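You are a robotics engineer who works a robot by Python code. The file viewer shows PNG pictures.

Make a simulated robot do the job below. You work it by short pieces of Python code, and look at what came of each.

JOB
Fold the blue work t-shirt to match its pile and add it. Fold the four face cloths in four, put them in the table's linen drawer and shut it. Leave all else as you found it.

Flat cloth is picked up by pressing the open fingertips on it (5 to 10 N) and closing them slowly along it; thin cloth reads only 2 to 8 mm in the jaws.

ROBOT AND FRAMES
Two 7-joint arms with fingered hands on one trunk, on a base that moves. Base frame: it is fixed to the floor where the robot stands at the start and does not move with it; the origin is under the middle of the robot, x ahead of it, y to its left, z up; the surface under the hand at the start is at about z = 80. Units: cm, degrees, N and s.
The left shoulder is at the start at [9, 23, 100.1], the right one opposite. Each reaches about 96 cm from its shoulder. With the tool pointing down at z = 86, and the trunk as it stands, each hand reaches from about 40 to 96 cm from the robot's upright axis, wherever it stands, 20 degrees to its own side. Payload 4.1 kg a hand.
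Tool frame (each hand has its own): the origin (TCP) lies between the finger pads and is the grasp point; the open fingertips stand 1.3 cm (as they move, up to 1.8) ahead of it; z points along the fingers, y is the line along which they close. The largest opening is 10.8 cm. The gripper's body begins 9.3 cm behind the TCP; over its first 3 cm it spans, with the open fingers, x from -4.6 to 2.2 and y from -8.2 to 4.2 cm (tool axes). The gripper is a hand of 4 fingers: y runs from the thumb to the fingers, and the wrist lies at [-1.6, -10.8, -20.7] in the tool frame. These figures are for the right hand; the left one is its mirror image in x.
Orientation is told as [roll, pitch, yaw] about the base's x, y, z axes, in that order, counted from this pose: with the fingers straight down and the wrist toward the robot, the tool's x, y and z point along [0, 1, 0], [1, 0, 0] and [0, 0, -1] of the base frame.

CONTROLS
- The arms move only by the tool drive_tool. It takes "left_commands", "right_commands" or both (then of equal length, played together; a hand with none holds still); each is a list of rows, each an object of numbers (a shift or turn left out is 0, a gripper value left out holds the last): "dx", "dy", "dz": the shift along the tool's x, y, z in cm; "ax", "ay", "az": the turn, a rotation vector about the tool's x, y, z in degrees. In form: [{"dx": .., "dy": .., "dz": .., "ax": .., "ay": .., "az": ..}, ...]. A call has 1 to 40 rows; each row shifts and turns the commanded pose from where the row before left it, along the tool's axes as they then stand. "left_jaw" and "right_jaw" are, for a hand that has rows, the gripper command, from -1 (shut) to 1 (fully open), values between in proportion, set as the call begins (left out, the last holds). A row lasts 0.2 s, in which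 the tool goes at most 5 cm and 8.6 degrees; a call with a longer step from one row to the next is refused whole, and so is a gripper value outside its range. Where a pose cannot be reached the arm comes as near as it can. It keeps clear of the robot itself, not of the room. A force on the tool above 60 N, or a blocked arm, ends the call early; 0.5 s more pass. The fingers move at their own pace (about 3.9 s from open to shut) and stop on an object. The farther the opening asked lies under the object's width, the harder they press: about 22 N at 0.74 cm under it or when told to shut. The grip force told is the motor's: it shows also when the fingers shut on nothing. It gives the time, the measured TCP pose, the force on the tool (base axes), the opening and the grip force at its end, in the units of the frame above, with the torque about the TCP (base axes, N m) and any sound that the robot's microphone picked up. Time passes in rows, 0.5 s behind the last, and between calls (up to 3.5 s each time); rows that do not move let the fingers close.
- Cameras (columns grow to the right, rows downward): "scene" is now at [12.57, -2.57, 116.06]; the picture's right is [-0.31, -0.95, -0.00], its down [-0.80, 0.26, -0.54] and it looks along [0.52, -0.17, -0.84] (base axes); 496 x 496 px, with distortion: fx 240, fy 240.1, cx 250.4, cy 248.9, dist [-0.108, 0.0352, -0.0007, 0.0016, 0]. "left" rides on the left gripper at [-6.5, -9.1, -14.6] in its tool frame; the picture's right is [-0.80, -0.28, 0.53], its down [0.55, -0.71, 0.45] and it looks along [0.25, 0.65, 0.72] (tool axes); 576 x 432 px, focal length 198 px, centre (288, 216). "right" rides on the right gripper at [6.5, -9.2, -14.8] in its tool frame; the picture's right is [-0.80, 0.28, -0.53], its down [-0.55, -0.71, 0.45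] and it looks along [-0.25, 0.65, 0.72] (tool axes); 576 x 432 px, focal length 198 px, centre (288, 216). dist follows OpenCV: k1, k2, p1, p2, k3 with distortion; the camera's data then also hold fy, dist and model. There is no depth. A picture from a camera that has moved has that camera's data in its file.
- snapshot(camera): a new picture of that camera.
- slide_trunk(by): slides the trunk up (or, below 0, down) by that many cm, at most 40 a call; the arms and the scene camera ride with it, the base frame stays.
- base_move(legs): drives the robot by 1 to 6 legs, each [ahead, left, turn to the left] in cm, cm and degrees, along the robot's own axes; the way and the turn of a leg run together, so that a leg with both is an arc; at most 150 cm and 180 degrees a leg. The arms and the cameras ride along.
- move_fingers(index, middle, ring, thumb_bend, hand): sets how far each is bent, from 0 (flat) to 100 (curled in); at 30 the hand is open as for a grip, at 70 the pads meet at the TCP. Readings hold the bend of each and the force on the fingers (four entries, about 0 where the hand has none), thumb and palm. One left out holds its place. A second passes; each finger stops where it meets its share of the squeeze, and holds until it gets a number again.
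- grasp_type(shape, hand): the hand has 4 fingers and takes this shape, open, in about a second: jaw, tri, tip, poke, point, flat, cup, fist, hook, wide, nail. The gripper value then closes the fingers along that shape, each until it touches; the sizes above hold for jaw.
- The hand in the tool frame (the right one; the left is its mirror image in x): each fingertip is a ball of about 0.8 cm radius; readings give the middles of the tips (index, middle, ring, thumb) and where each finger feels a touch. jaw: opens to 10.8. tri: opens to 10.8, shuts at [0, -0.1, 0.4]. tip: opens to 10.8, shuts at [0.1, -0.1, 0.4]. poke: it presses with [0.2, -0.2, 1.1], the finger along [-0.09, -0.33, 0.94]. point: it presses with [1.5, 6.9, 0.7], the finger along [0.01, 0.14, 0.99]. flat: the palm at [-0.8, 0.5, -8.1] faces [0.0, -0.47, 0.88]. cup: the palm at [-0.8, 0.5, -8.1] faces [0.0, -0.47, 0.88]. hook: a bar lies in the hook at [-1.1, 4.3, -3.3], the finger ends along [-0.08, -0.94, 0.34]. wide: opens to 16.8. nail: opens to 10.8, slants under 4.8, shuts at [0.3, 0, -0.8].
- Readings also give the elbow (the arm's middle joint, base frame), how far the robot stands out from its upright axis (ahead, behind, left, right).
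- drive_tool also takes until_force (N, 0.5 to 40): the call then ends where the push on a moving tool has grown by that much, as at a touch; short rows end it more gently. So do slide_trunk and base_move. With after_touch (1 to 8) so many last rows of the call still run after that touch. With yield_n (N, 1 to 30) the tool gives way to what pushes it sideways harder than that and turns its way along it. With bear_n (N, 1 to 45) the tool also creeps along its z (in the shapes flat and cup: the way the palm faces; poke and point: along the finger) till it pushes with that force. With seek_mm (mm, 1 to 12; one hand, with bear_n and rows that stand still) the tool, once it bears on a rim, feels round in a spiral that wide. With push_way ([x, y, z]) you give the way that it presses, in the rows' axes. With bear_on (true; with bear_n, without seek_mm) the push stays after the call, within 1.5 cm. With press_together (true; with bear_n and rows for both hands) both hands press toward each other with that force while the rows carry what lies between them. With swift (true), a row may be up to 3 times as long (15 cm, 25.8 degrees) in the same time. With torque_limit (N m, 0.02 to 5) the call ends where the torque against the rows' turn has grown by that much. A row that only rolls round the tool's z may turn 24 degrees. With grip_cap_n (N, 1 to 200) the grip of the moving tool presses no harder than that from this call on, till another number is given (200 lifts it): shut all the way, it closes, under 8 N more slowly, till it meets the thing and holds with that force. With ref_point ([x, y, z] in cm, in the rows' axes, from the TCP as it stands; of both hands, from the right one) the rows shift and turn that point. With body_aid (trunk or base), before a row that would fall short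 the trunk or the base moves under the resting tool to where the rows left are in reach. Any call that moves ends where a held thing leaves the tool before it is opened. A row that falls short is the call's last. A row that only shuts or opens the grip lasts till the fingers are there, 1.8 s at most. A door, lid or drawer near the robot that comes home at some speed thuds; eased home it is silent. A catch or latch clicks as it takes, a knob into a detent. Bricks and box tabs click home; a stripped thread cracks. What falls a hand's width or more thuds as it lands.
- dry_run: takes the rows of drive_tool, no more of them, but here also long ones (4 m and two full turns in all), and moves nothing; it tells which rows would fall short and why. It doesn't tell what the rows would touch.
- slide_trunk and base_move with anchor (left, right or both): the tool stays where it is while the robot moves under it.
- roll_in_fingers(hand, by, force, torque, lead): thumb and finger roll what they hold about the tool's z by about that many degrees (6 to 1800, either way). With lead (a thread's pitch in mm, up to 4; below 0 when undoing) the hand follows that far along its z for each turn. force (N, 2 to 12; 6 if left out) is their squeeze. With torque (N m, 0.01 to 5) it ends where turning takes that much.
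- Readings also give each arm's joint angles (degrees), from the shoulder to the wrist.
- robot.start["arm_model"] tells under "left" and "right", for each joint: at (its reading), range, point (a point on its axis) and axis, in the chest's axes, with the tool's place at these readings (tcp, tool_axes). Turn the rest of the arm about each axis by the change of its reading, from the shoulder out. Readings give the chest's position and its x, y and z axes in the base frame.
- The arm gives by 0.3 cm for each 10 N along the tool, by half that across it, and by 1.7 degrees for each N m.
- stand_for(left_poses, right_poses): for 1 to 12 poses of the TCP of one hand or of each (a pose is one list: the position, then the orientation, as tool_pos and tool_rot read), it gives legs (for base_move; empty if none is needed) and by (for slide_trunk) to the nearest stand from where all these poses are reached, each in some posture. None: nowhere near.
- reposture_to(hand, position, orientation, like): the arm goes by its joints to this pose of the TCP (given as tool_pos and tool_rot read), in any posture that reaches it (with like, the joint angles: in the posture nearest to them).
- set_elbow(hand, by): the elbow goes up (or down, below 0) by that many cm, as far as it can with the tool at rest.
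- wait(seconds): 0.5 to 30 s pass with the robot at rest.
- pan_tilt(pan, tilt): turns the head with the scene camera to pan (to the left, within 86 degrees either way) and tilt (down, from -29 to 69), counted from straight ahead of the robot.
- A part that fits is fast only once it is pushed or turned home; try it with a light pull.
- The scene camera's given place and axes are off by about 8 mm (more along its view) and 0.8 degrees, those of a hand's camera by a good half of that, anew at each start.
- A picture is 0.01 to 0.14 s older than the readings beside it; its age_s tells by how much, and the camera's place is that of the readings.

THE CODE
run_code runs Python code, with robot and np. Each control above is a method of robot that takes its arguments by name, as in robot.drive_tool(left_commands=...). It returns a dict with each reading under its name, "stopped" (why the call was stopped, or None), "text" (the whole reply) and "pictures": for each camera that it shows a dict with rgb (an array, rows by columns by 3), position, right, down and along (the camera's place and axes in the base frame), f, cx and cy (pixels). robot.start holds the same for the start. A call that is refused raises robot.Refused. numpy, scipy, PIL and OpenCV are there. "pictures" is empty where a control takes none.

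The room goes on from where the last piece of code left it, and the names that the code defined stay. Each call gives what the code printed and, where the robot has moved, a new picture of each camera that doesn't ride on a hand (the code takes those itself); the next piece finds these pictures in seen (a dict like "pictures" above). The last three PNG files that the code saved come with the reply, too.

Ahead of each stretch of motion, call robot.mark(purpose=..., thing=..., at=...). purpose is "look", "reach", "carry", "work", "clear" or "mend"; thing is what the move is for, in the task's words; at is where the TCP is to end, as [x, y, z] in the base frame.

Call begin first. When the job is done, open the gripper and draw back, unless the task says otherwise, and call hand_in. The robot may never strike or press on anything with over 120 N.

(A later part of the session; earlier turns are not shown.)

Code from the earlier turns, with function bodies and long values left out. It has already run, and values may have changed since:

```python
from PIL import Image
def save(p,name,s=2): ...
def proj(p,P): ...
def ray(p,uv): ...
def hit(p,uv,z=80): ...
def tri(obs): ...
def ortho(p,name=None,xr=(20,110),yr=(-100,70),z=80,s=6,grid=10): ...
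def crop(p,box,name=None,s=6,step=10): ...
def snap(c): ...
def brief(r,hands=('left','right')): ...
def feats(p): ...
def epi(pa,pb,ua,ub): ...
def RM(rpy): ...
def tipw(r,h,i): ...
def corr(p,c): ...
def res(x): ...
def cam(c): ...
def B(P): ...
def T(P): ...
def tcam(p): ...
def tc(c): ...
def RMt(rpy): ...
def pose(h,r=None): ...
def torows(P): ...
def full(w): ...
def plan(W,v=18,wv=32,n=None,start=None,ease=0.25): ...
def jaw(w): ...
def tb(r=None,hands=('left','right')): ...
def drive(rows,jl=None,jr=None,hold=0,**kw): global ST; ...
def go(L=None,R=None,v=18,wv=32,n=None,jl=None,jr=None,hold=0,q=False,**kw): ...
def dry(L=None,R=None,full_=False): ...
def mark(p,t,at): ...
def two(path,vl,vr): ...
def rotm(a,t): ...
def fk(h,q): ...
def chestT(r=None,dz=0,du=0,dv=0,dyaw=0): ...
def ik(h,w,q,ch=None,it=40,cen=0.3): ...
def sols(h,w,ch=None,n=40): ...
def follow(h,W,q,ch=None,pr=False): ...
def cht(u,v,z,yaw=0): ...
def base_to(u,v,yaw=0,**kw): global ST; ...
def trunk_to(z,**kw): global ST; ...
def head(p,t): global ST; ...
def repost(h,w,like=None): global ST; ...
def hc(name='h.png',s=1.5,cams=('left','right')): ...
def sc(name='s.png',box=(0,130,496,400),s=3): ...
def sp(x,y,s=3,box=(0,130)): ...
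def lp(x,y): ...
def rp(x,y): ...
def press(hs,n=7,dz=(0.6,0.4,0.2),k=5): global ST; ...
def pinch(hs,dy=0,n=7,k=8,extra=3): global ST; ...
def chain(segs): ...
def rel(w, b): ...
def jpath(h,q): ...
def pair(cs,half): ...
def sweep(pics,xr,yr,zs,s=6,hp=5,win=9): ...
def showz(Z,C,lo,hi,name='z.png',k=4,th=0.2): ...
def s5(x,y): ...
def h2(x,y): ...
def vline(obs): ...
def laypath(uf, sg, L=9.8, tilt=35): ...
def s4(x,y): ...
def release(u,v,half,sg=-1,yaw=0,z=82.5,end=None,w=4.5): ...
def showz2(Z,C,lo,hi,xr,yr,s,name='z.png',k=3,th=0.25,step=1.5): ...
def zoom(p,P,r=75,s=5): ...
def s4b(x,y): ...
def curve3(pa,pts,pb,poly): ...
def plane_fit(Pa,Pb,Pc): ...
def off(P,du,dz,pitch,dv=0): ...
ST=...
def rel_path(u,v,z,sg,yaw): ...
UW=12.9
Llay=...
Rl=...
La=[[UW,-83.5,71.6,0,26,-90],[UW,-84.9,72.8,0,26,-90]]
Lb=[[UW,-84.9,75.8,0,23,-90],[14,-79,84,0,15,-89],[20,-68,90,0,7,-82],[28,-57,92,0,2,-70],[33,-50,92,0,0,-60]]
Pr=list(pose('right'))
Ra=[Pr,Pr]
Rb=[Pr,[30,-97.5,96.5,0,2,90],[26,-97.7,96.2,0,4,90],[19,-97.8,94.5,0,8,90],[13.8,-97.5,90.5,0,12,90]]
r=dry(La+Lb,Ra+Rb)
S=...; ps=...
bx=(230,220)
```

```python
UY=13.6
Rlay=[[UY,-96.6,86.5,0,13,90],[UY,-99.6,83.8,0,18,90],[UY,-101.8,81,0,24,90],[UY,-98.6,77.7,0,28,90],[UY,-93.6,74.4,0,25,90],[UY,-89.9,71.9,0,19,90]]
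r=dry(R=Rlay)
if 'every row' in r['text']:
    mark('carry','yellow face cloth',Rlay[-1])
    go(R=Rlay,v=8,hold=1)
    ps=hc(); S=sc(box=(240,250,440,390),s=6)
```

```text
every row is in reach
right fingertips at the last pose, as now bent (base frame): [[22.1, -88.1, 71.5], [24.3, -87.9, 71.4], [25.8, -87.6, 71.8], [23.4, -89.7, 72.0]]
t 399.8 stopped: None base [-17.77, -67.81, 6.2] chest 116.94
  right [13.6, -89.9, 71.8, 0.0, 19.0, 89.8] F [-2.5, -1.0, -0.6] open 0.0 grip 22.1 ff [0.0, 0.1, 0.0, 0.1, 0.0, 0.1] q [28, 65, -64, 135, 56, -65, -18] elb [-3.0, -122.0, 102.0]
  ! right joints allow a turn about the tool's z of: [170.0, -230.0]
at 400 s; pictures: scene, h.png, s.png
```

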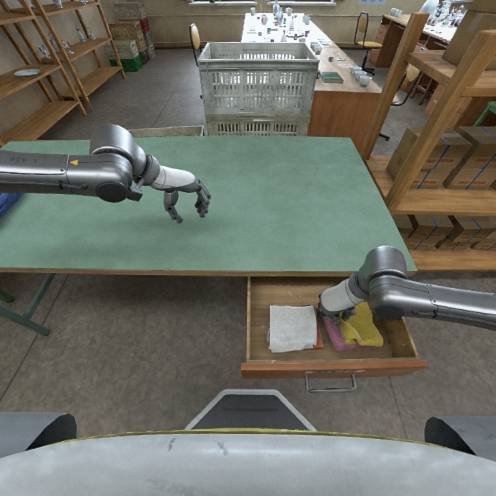

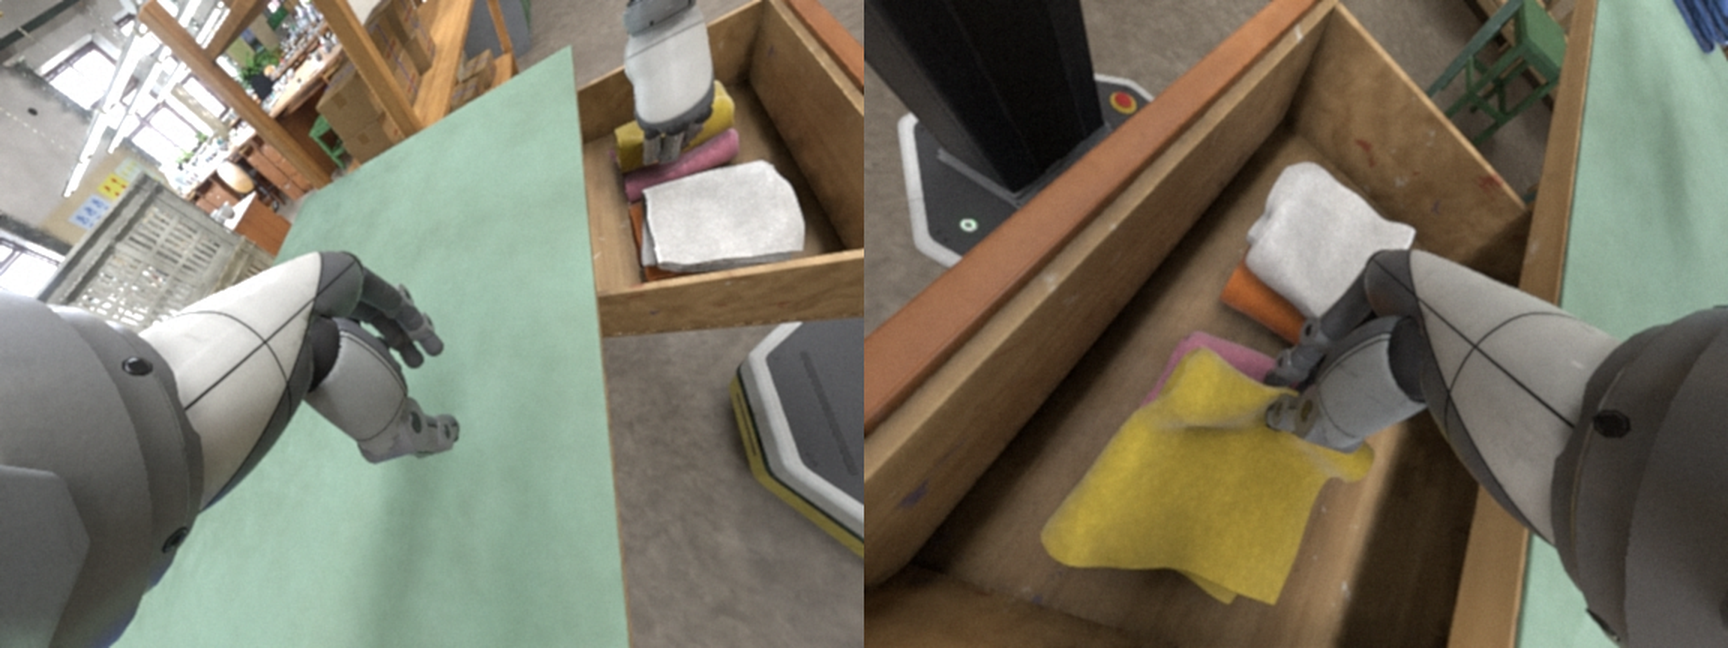

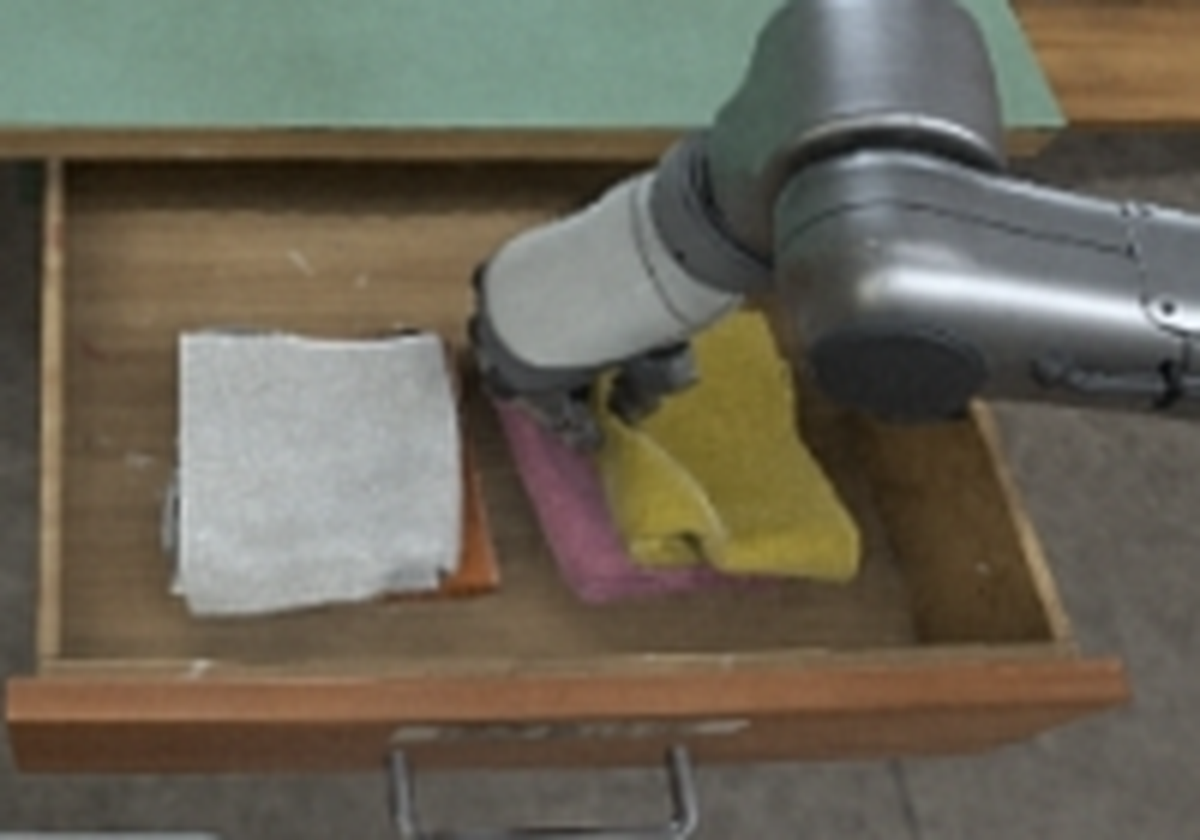

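```python
Ra=[[UY,-89.0,72.2,0,21,90],[UY,-87.6,73.4,0,22,90]]
Rb=[[UY,-87.5,76.5,0,19,90],[13.3,-88.5,80.5,0,13,84],[12.8,-91,83,0,5,68]]
Rc=[[11.5,-95,83.5,0,-12,42],[6.5,-98,83,0,-33,17],[-1,-98,81,0,-52,4],[-5.5,-97.3,75,0,-62,0],[-4.5,-97,69.5,0,-65,0]]
r=dry(R=Ra+Rb+Rc+[[10,-97,69.2,0,-65,0],[23.5,-97,69,0,-65,0]])
print(follow('right',[pose('right')]+Ra+Rb+Rc,ST['right_joint angles'],pr=True))
```

```text
every row is in reach
right fingertips at the last pose, as now bent (base frame): [[34.0, -93.0, 69.0], [34.3, -95.1, 68.9], [34.0, -96.7, 69.1], [33.3, -94.0, 67.3]]
    [13.617588618867435, -89.86588607590365, 71.84, 0.0, 19.000000000000014, 89.80000000000001] [28, 65, -64, 134, 56, -64, -18] 0.0 [-2.0, -122.0, 103.0]
    [13.6, -89.0, 72.2, 0.0, 21.0, 90.0] [30, 64, -66, 135, 55, -67, -15] 0.0 [-1.0, -121.0, 102.0]
    [13.6, -87.6, 73.4, 0.0, 22.0, 90.0] [33, 62, -67, 137, 54, -70, -11] 0.0 [0.0, -120.0, 102.0]
    [13.6, -87.5, 76.5, 0.0, 19.0, 90.0] [34, 66, -65, 140, 59, -67, -12] 0.0 [0.0, -121.0, 105.0]
    [13.3, -88.5, 80.5, 0.0, 13.0, 84.0] [32, 74, -58, 144, 65, -61, -9] 0.1 [-3.0, -124.0, 108.0]
    [12.8, -91.0, 83.0, 0.0, 5.0, 68.0] [20, 84, -49, 144, 61, -46, 2] 3.9 [-9.0, -127.0, 113.0]
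    [11.5, -95.0, 83.5, 0.0, -12.0, 42.0] [-22, 89, -29, 143, 7, -18, 49] 0.0 [-21.0, -128.0, 115.0]
    [6.5, -98.0, 83.0, 0.0, -33.0, 17.0] [-53, 47, -7, 137, -36, -5, 66] 0.0 [-44.0, -114.0, 102.0]
    [-1.0, -98.0, 81.0, 0.0, -52.0, 4.0] [-62, -1, 6, 125, -42, 35, 50] 0.0 [-50.0, -84.0, 96.0]
    [-5.5, -97.3, 75.0, 0.0, -62.0, 0.0] [-61, -7, 6, 108, -27, 55, 30] 0.0 [-49.0, -80.0, 95.0]
    [-4.5, -97.0, 69.5, 0.0, -65.0, 0.0] [-54, -4, 2, 97, -19, 60, 20] 0.0 [-47.0, -83.0, 92.0]
(0, np.float64(4.5))
at 400 s; pictures: scene
```

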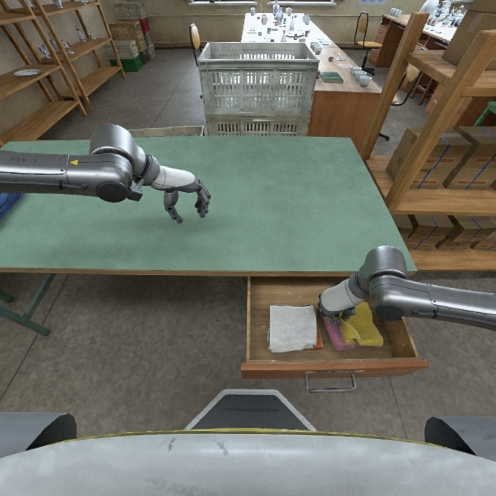

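```python
mark('clear','yellow face cloth',[UY,-87.6,81.5])
drive(chain([({'right':Ra},dict(n=6))]),jr=3.8)
trunk_to(125.5); tb()
ps=hc(); S=sc(box=(230,220,430,360),s=6)
Rc=[[12.8,-93,83.5,0,8,70],[11.5,-98,83.5,0,-10,44],[6.5,-100,83,0,-32,18],[-1,-99,81,0,-52,4],[-5.5,-97.5,75,0,-62,0],[-4.5,-97,69.5,0,-65,0]]
print(follow('right',[pose('right')]+Rc+[[10,-97,69.2,0,-65,0],[23.5,-97,69,0,-65,0]],ST['right_joint angles'],pr=True))
r=dry(R=Rc+[[10,-97,69.2,0,-65,0],[23.5,-97,69,0,-65,0]])
```

```text
t 403.2 stopped: None base [-17.77, -67.81, 6.2] chest 125.7
  left [33.1, -50.0, 100.6, 0.2, 0.0, -60.2] F [1.6, -0.8, -1.9] open 4.31 grip 0.1 ff [0.1, 0.1, 0.0, 0.0, 0.0, 0.0] q [78, 70, -87, 125, 75, -36, 17] elb [9.0, -13.0, 131.0]
  right [13.6, -87.6, 81.9, -0.0, 21.9, 89.8] F [1.4, -0.8, 0.7] open 3.94 grip 0.0 ff [0.0, 0.0, 0.0, 0.0, 0.0, 0.0] q [31, 62, -65, 137, 54, -71, -12] elb [-0.0, -120.0, 110.0]
    [13.619104313495354, -87.59317894504191, 81.88, -6.3611093629270335e-15, 21.9, 89.80000000000001] [32, 62, -66, 136, 54, -70, -12] 0.0 [-0.0, -120.0, 110.0]
    [12.8, -93.0, 83.5, 0.0, 8.0, 70.0] [16, 77, -55, 138, 55, -46, -5] 0.0 [-9.0, -126.0, 116.0]
    [11.5, -98.0, 83.5, 0.0, -10.0, 44.0] [-19, 80, -35, 133, 22, -16, 25] 0.0 [-22.0, -127.0, 118.0]
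    [6.5, -100.0, 83.0, 0.0, -32.0, 18.0] [-48, 40, -11, 127, -10, 0, 33] 0.0 [-44.0, -111.0, 106.0]
    [-1.0, -99.0, 81.0, 0.0, -52.0, 4.0] [-58, 10, -4, 113, -14, 34, 21] 0.0 [-50.0, -91.0, 103.0]
    [-5.5, -97.5, 75.0, 0.0, -62.0, 0.0] [-54, 5, -7, 94, -5, 58, 8] 0.0 [-48.0, -89.0, 101.0]
    [-4.5, -97.0, 69.5, 0.0, -65.0, 0.0] [-46, 7, -11, 80, 1, 67, 2] 0.0 [-44.0, -91.0, 97.0]
    [10.0, -97.0, 69.2, 0.0, -65.0, 0.0] [-32, 10, -14, 83, 10, 52, -4] 0.0 [-37.0, -94.0, 92.0]
    [23.5, -97.0, 69.0, 0.0, -65.0, 0.0] [-17, 11, -15, 77, 20, 44, -10] 0.0 [-26.0, -96.0, 89.0]
(6, np.float64(0.0))
every row is in reach
right fingertips at the last pose, as now bent (base frame): [[35.1, -93.0, 71.3], [35.3, -94.8, 71.4], [35.1, -96.6, 71.6], [32.9, -94.3, 66.6]]
at 403 s; pictures: scene, h.png, s.png
```

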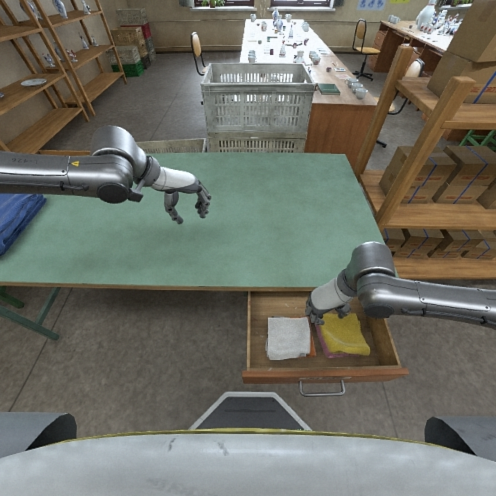

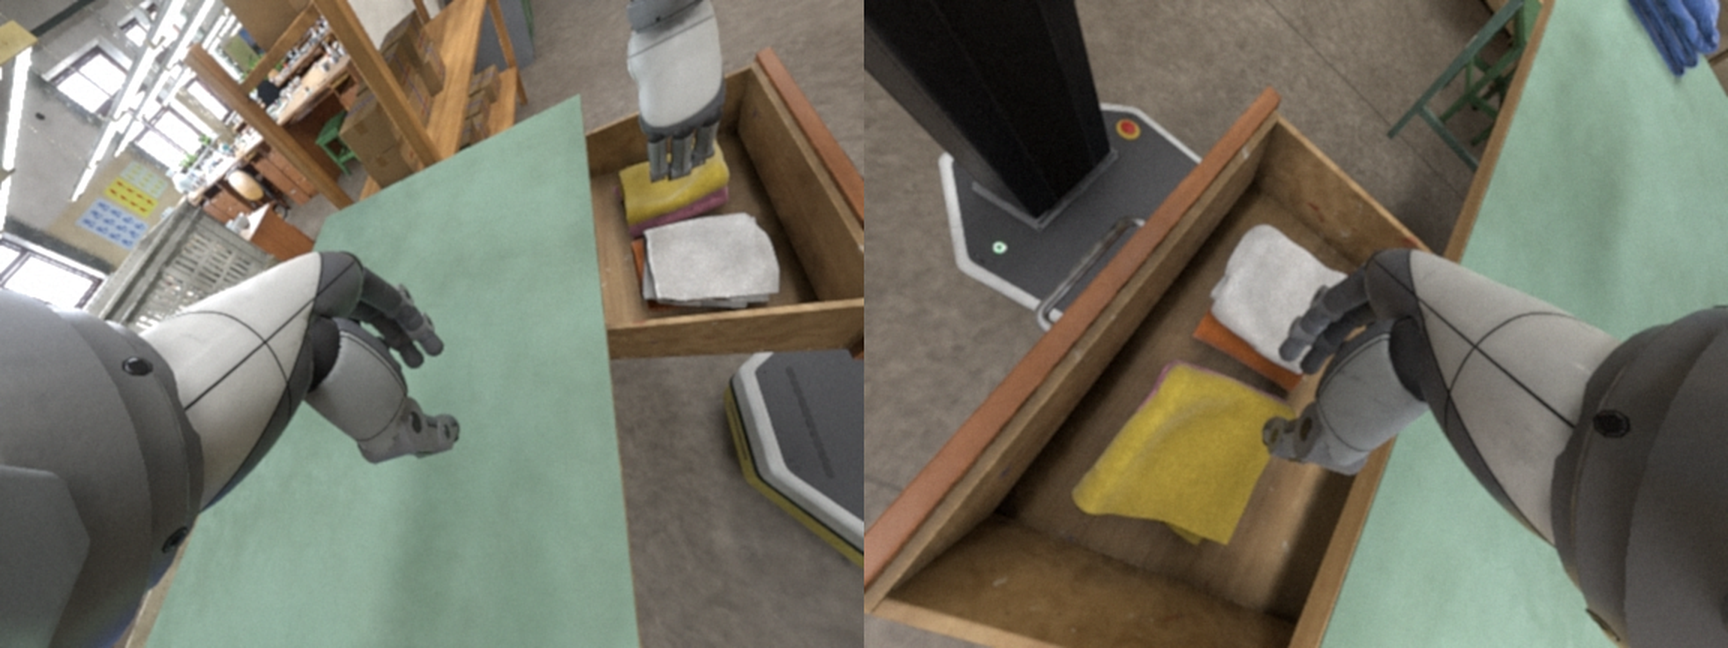

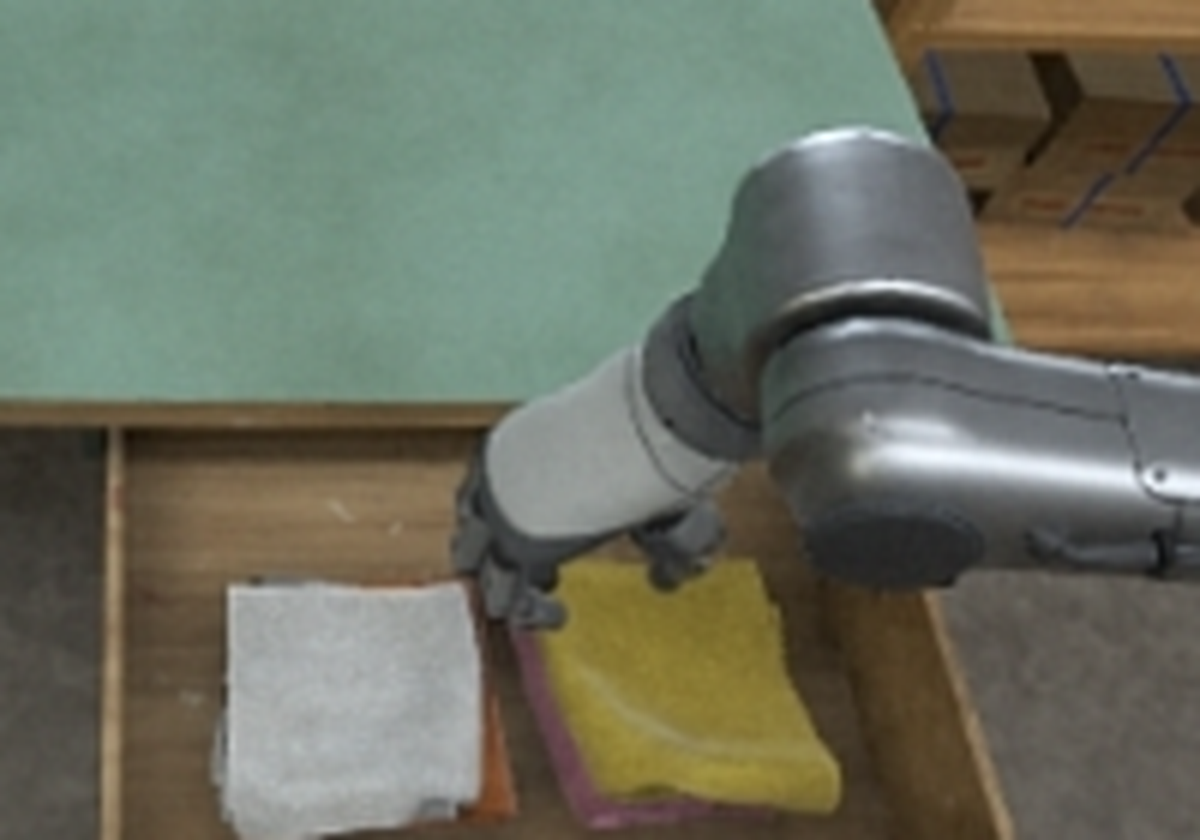

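```python
S=sc(box=(240,290,420,400),s=7); bx=(240,290)
a=[crop(ps[0],(400,80,540,220),s=6),crop(ps[1],(130,230,300,370),s=6)]
Image.fromarray(np.hstack(a)).save('z.png')
ortho(ps[1],'o.png',xr=(0,26),yr=(-108,-64),z=70.5,s=25,grid=5);
```

```text
at 403 s; pictures: s.png, z.png, o.png
```

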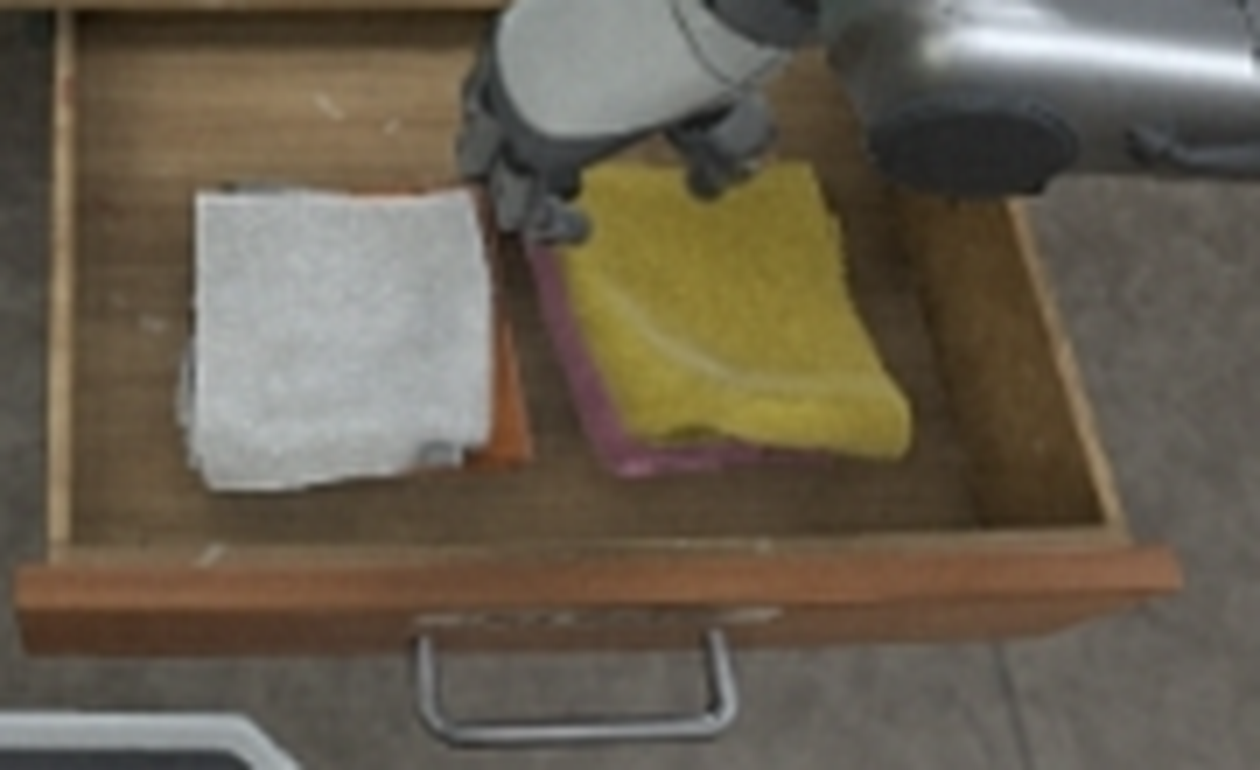

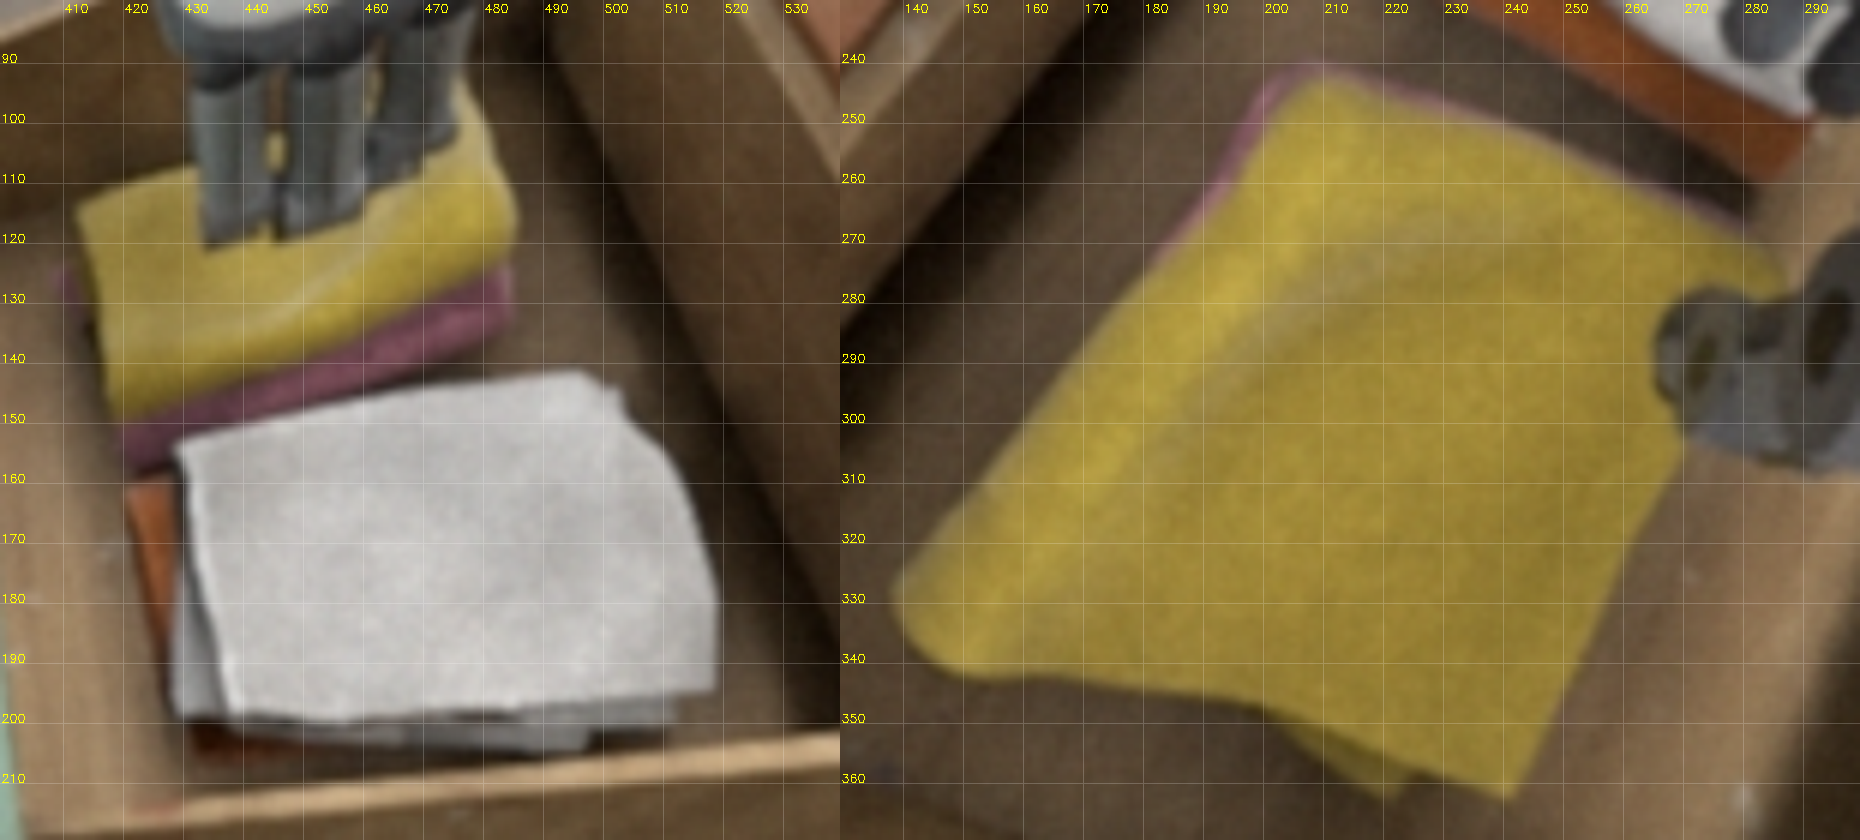

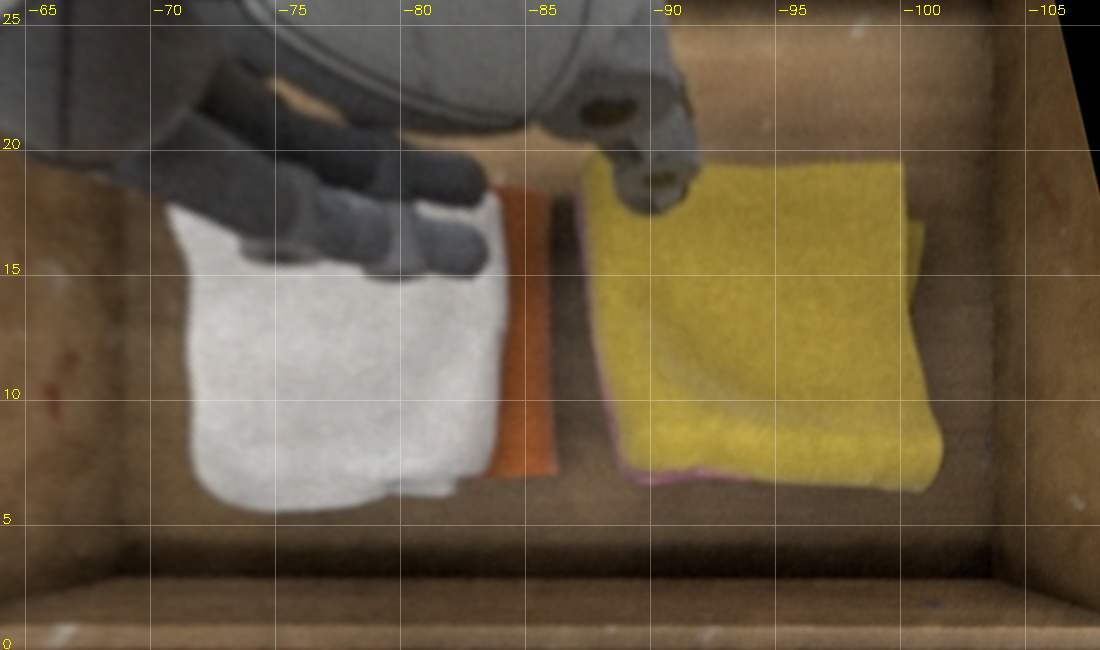

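```python
Y1=tri([(ps[0],(482,108)),(ps[1],(207,250)),(S,sp(665,420,7,bx))]); print('yellow near-left',Y1)
print('yellow ridge',curve3(ps[1],[(197,272),(180,295),(160,322)],S,[sp(640,390,7,bx),sp(720,412,7,bx),sp(800,410,7,bx),sp(895,410,7,bx)]))
print('yellow far',tri([(ps[0],(412,114)),(ps[1],(241,362))]))
if Y1[0][2]<74.5:
    mark('reach','linen drawer',Rc[-1])
    go(R=Rc,v=16,wv=34,jr=0.4,hold=1)
    ps=hc(); S=sc(box=(230,280,430,420),s=6)
```

```text
yellow near-left (array([  7.54, -90.12,  73.74]), [array([2.1, 1.1]), array([-1.8, -0.5]), array([ 0.7, -2. ])])
yellow ridge [([8.3, -93.0, 70.2], np.float64(0.0)), ([8.2, -96.2, 70.2], np.float64(0.0)), ([8.0, -99.5, 70.7], np.float64(0.0))]
yellow far (array([  19.78, -100.3 ,   70.02]), [array([0.5, 0.2]), array([0.6, 1.1])])
t 408.7 stopped: None base [-17.77, -67.81, 6.2] chest 125.68
  right [-4.5, -97.2, 69.6, -0.6, -65.1, 0.6] F [0.8, 1.4, 2.3] open 0.42 grip 0.1 ff [0.1, 0.1, 0.0, 0.1, 0.0, 0.0] q [-46, 13, -18, 82, 11, 67, -5] elb [-45.0, -94.0, 98.0]
  ! right joints allow a turn about the tool's z of: [70.0, -310.0]
at 409 s; pictures: scene, h.png, s.png
```

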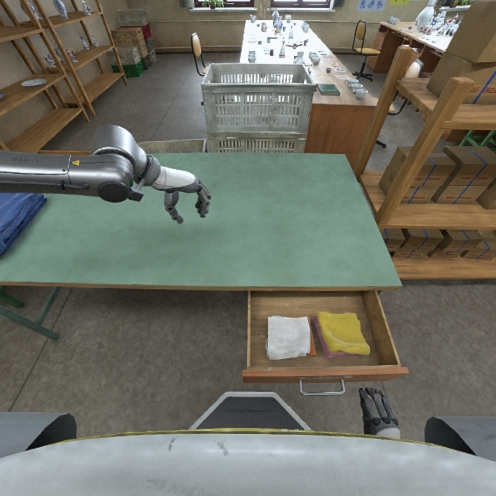

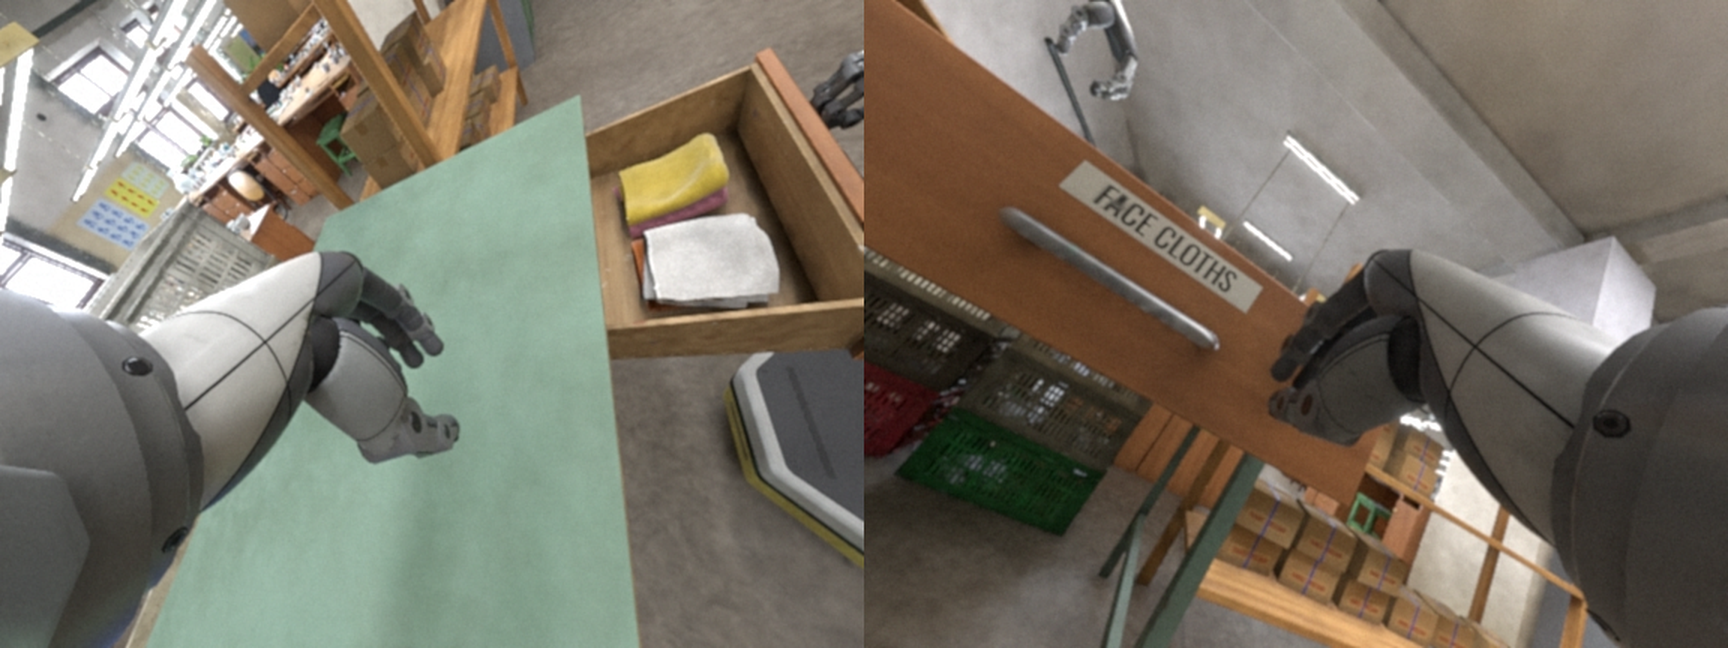

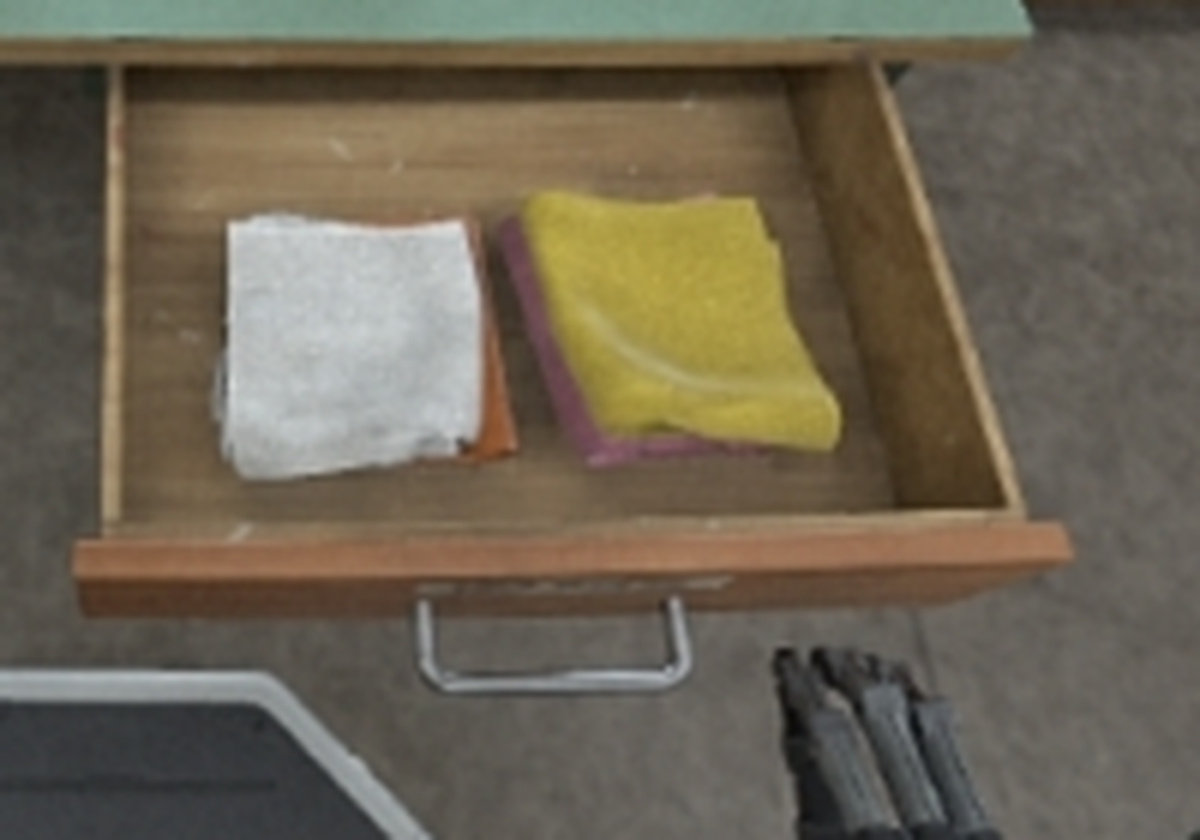

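```python
mark('work','linen drawer',[23.4,-97,69])
rows=chain([({'right':[[-1.0,-97,69.2,0,-65,0]]},dict(n=4,ease=0.0))])
rows2,_=plan({'right':[[20.5,-97,69,0,-65,0]]},v=8,start={'right':full([-1.0,-97,69.2,0,-65,0])})
drive({'right':rows['right']+rows2['right']}); tb(hands=('right',)); print(ST['right_fingertips'])
ps=hc(); S=sc(box=(230,260,430,400),s=6)
```

```text
t 413.0 stopped: None base [-17.77, -67.81, 6.2] chest 125.6
  right [20.0, -97.0, 68.9, 0.3, -65.0, -0.2] F [-13.8, -2.2, 1.9] open 0.54 grip 0.1 ff [9.5, 2.8, 0.0, 0.1, 0.0, 0.0] q [-21, 11, -16, 80, 19, 46, -10] elb [-29.0, -96.0, 89.0]
  ! right joints allow a turn about the tool's z of: [40.0, -280.0]
[[0.93, 1.03, 0.38], [-0.99, 1.08, 0.35], [-2.71, 0.95, 0.01], [0.13, -1.1, 0.35]]
at 413 s; pictures: scene, h.png, s.png
```

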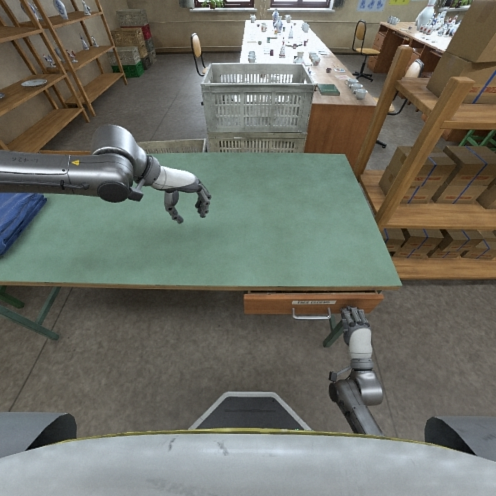

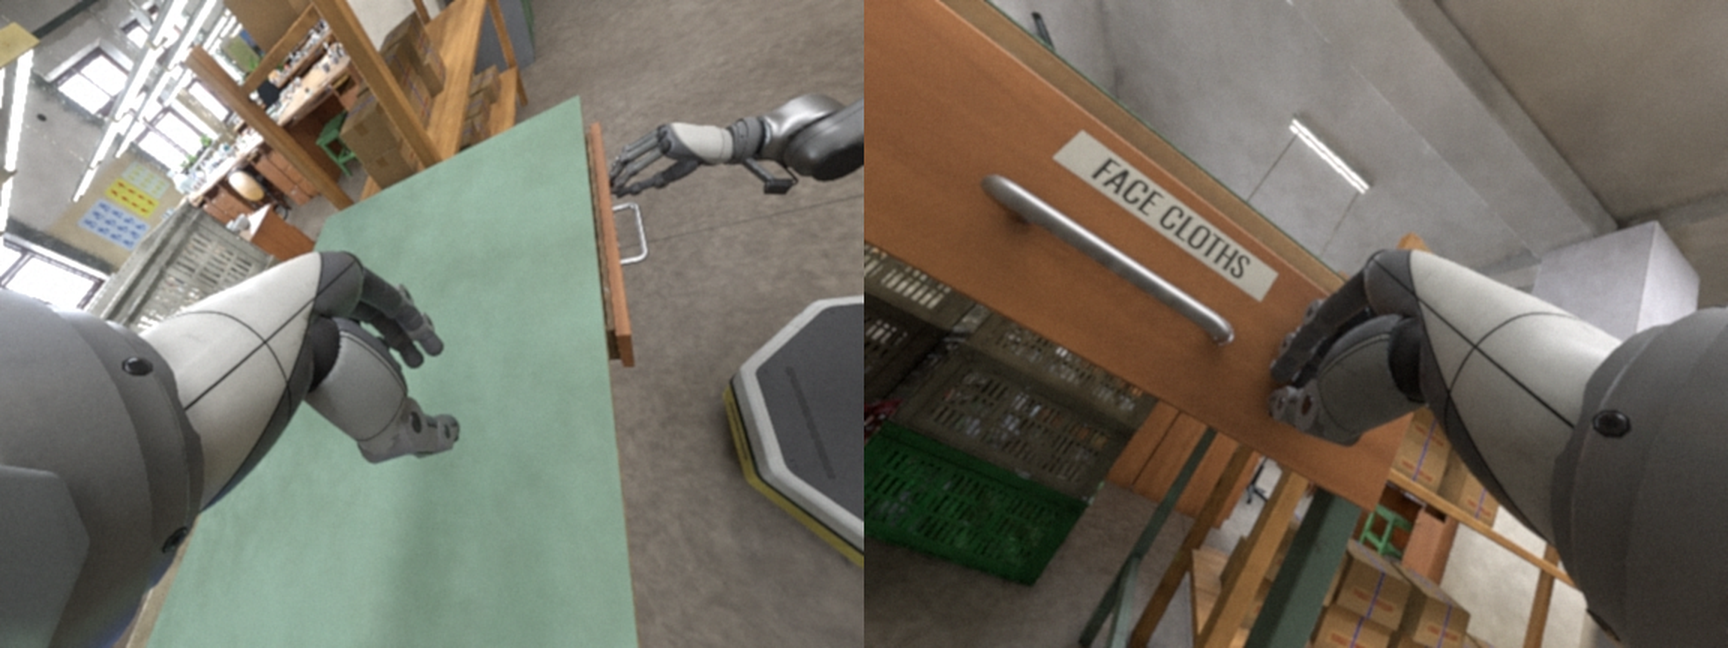

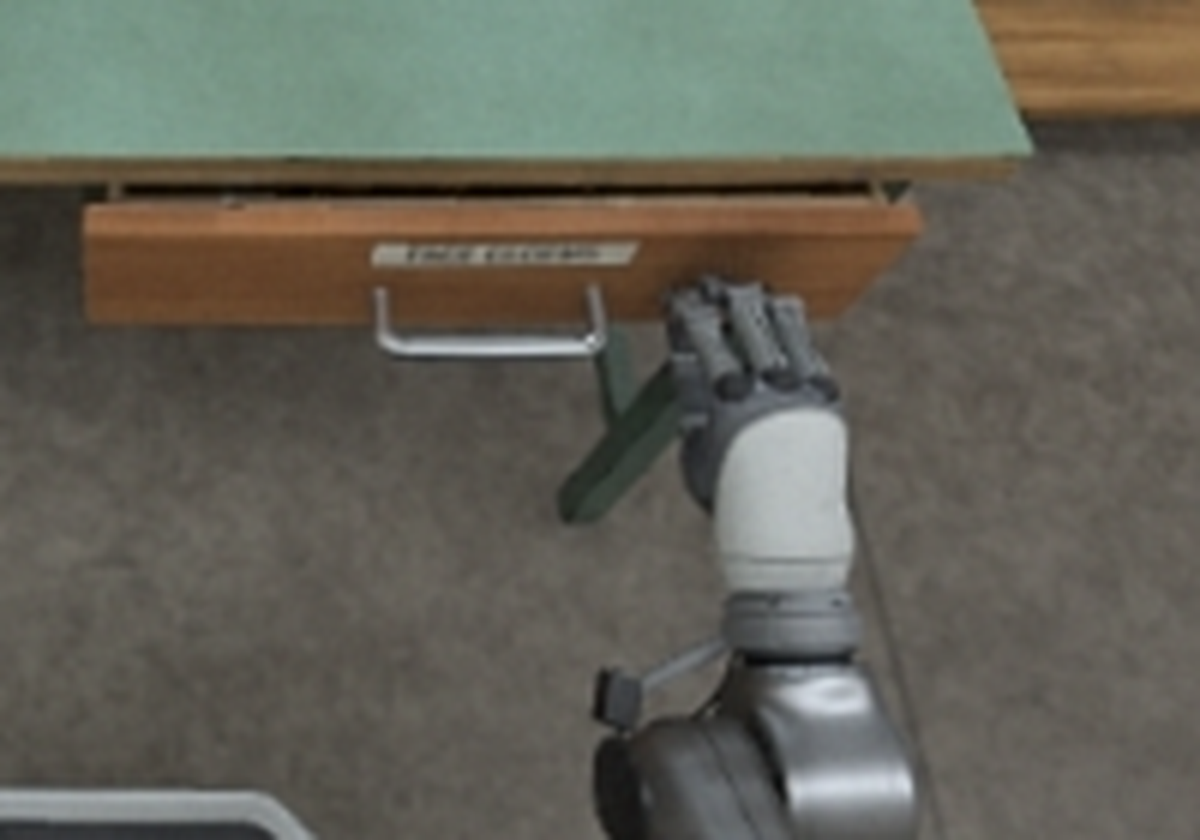

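```python
M=RM(pose('right')[3:]); d=M.T@np.array([0.4,0,0])
mark('work','linen drawer',[23.3,-97,69])
ST=robot.drive_tool(right_commands=[{'dx':float(d[0]),'dy':float(d[1]),'dz':float(d[2])}]*10,until_force=10); tb(hands=('right',))
ps=hc(); S=sc(box=(230,260,430,400),s=6)
```

```text
t 415.5 stopped: stopped in row 10 (right hand): the force on the tool changed by as much as was asked; the commanded pose now lies on the row's line, as far along as the tool got base [-17.75, -67.81, 6.3] chest 125.58
  right [22.9, -97.0, 68.8, 0.2, -64.9, 0.0] F [-8.5, -0.1, -1.1] open 0.47 grip 0.0 ff [9.0, 0.0, 0.0, 0.0, 0.0, 0.0] q [-18, 11, -15, 78, 19, 44, -10] elb [-27.0, -96.0, 89.0]
  ! right joints allow a turn about the tool's z of: [40.0, -290.0]
  ! heard: thud
  ! stopped in row 10 (right hand): the force on the tool changed by as much as was asked; the commanded pose now lies on the row's line, as far along as the tool got
at 416 s; pictures: scene, h.png, s.png
```

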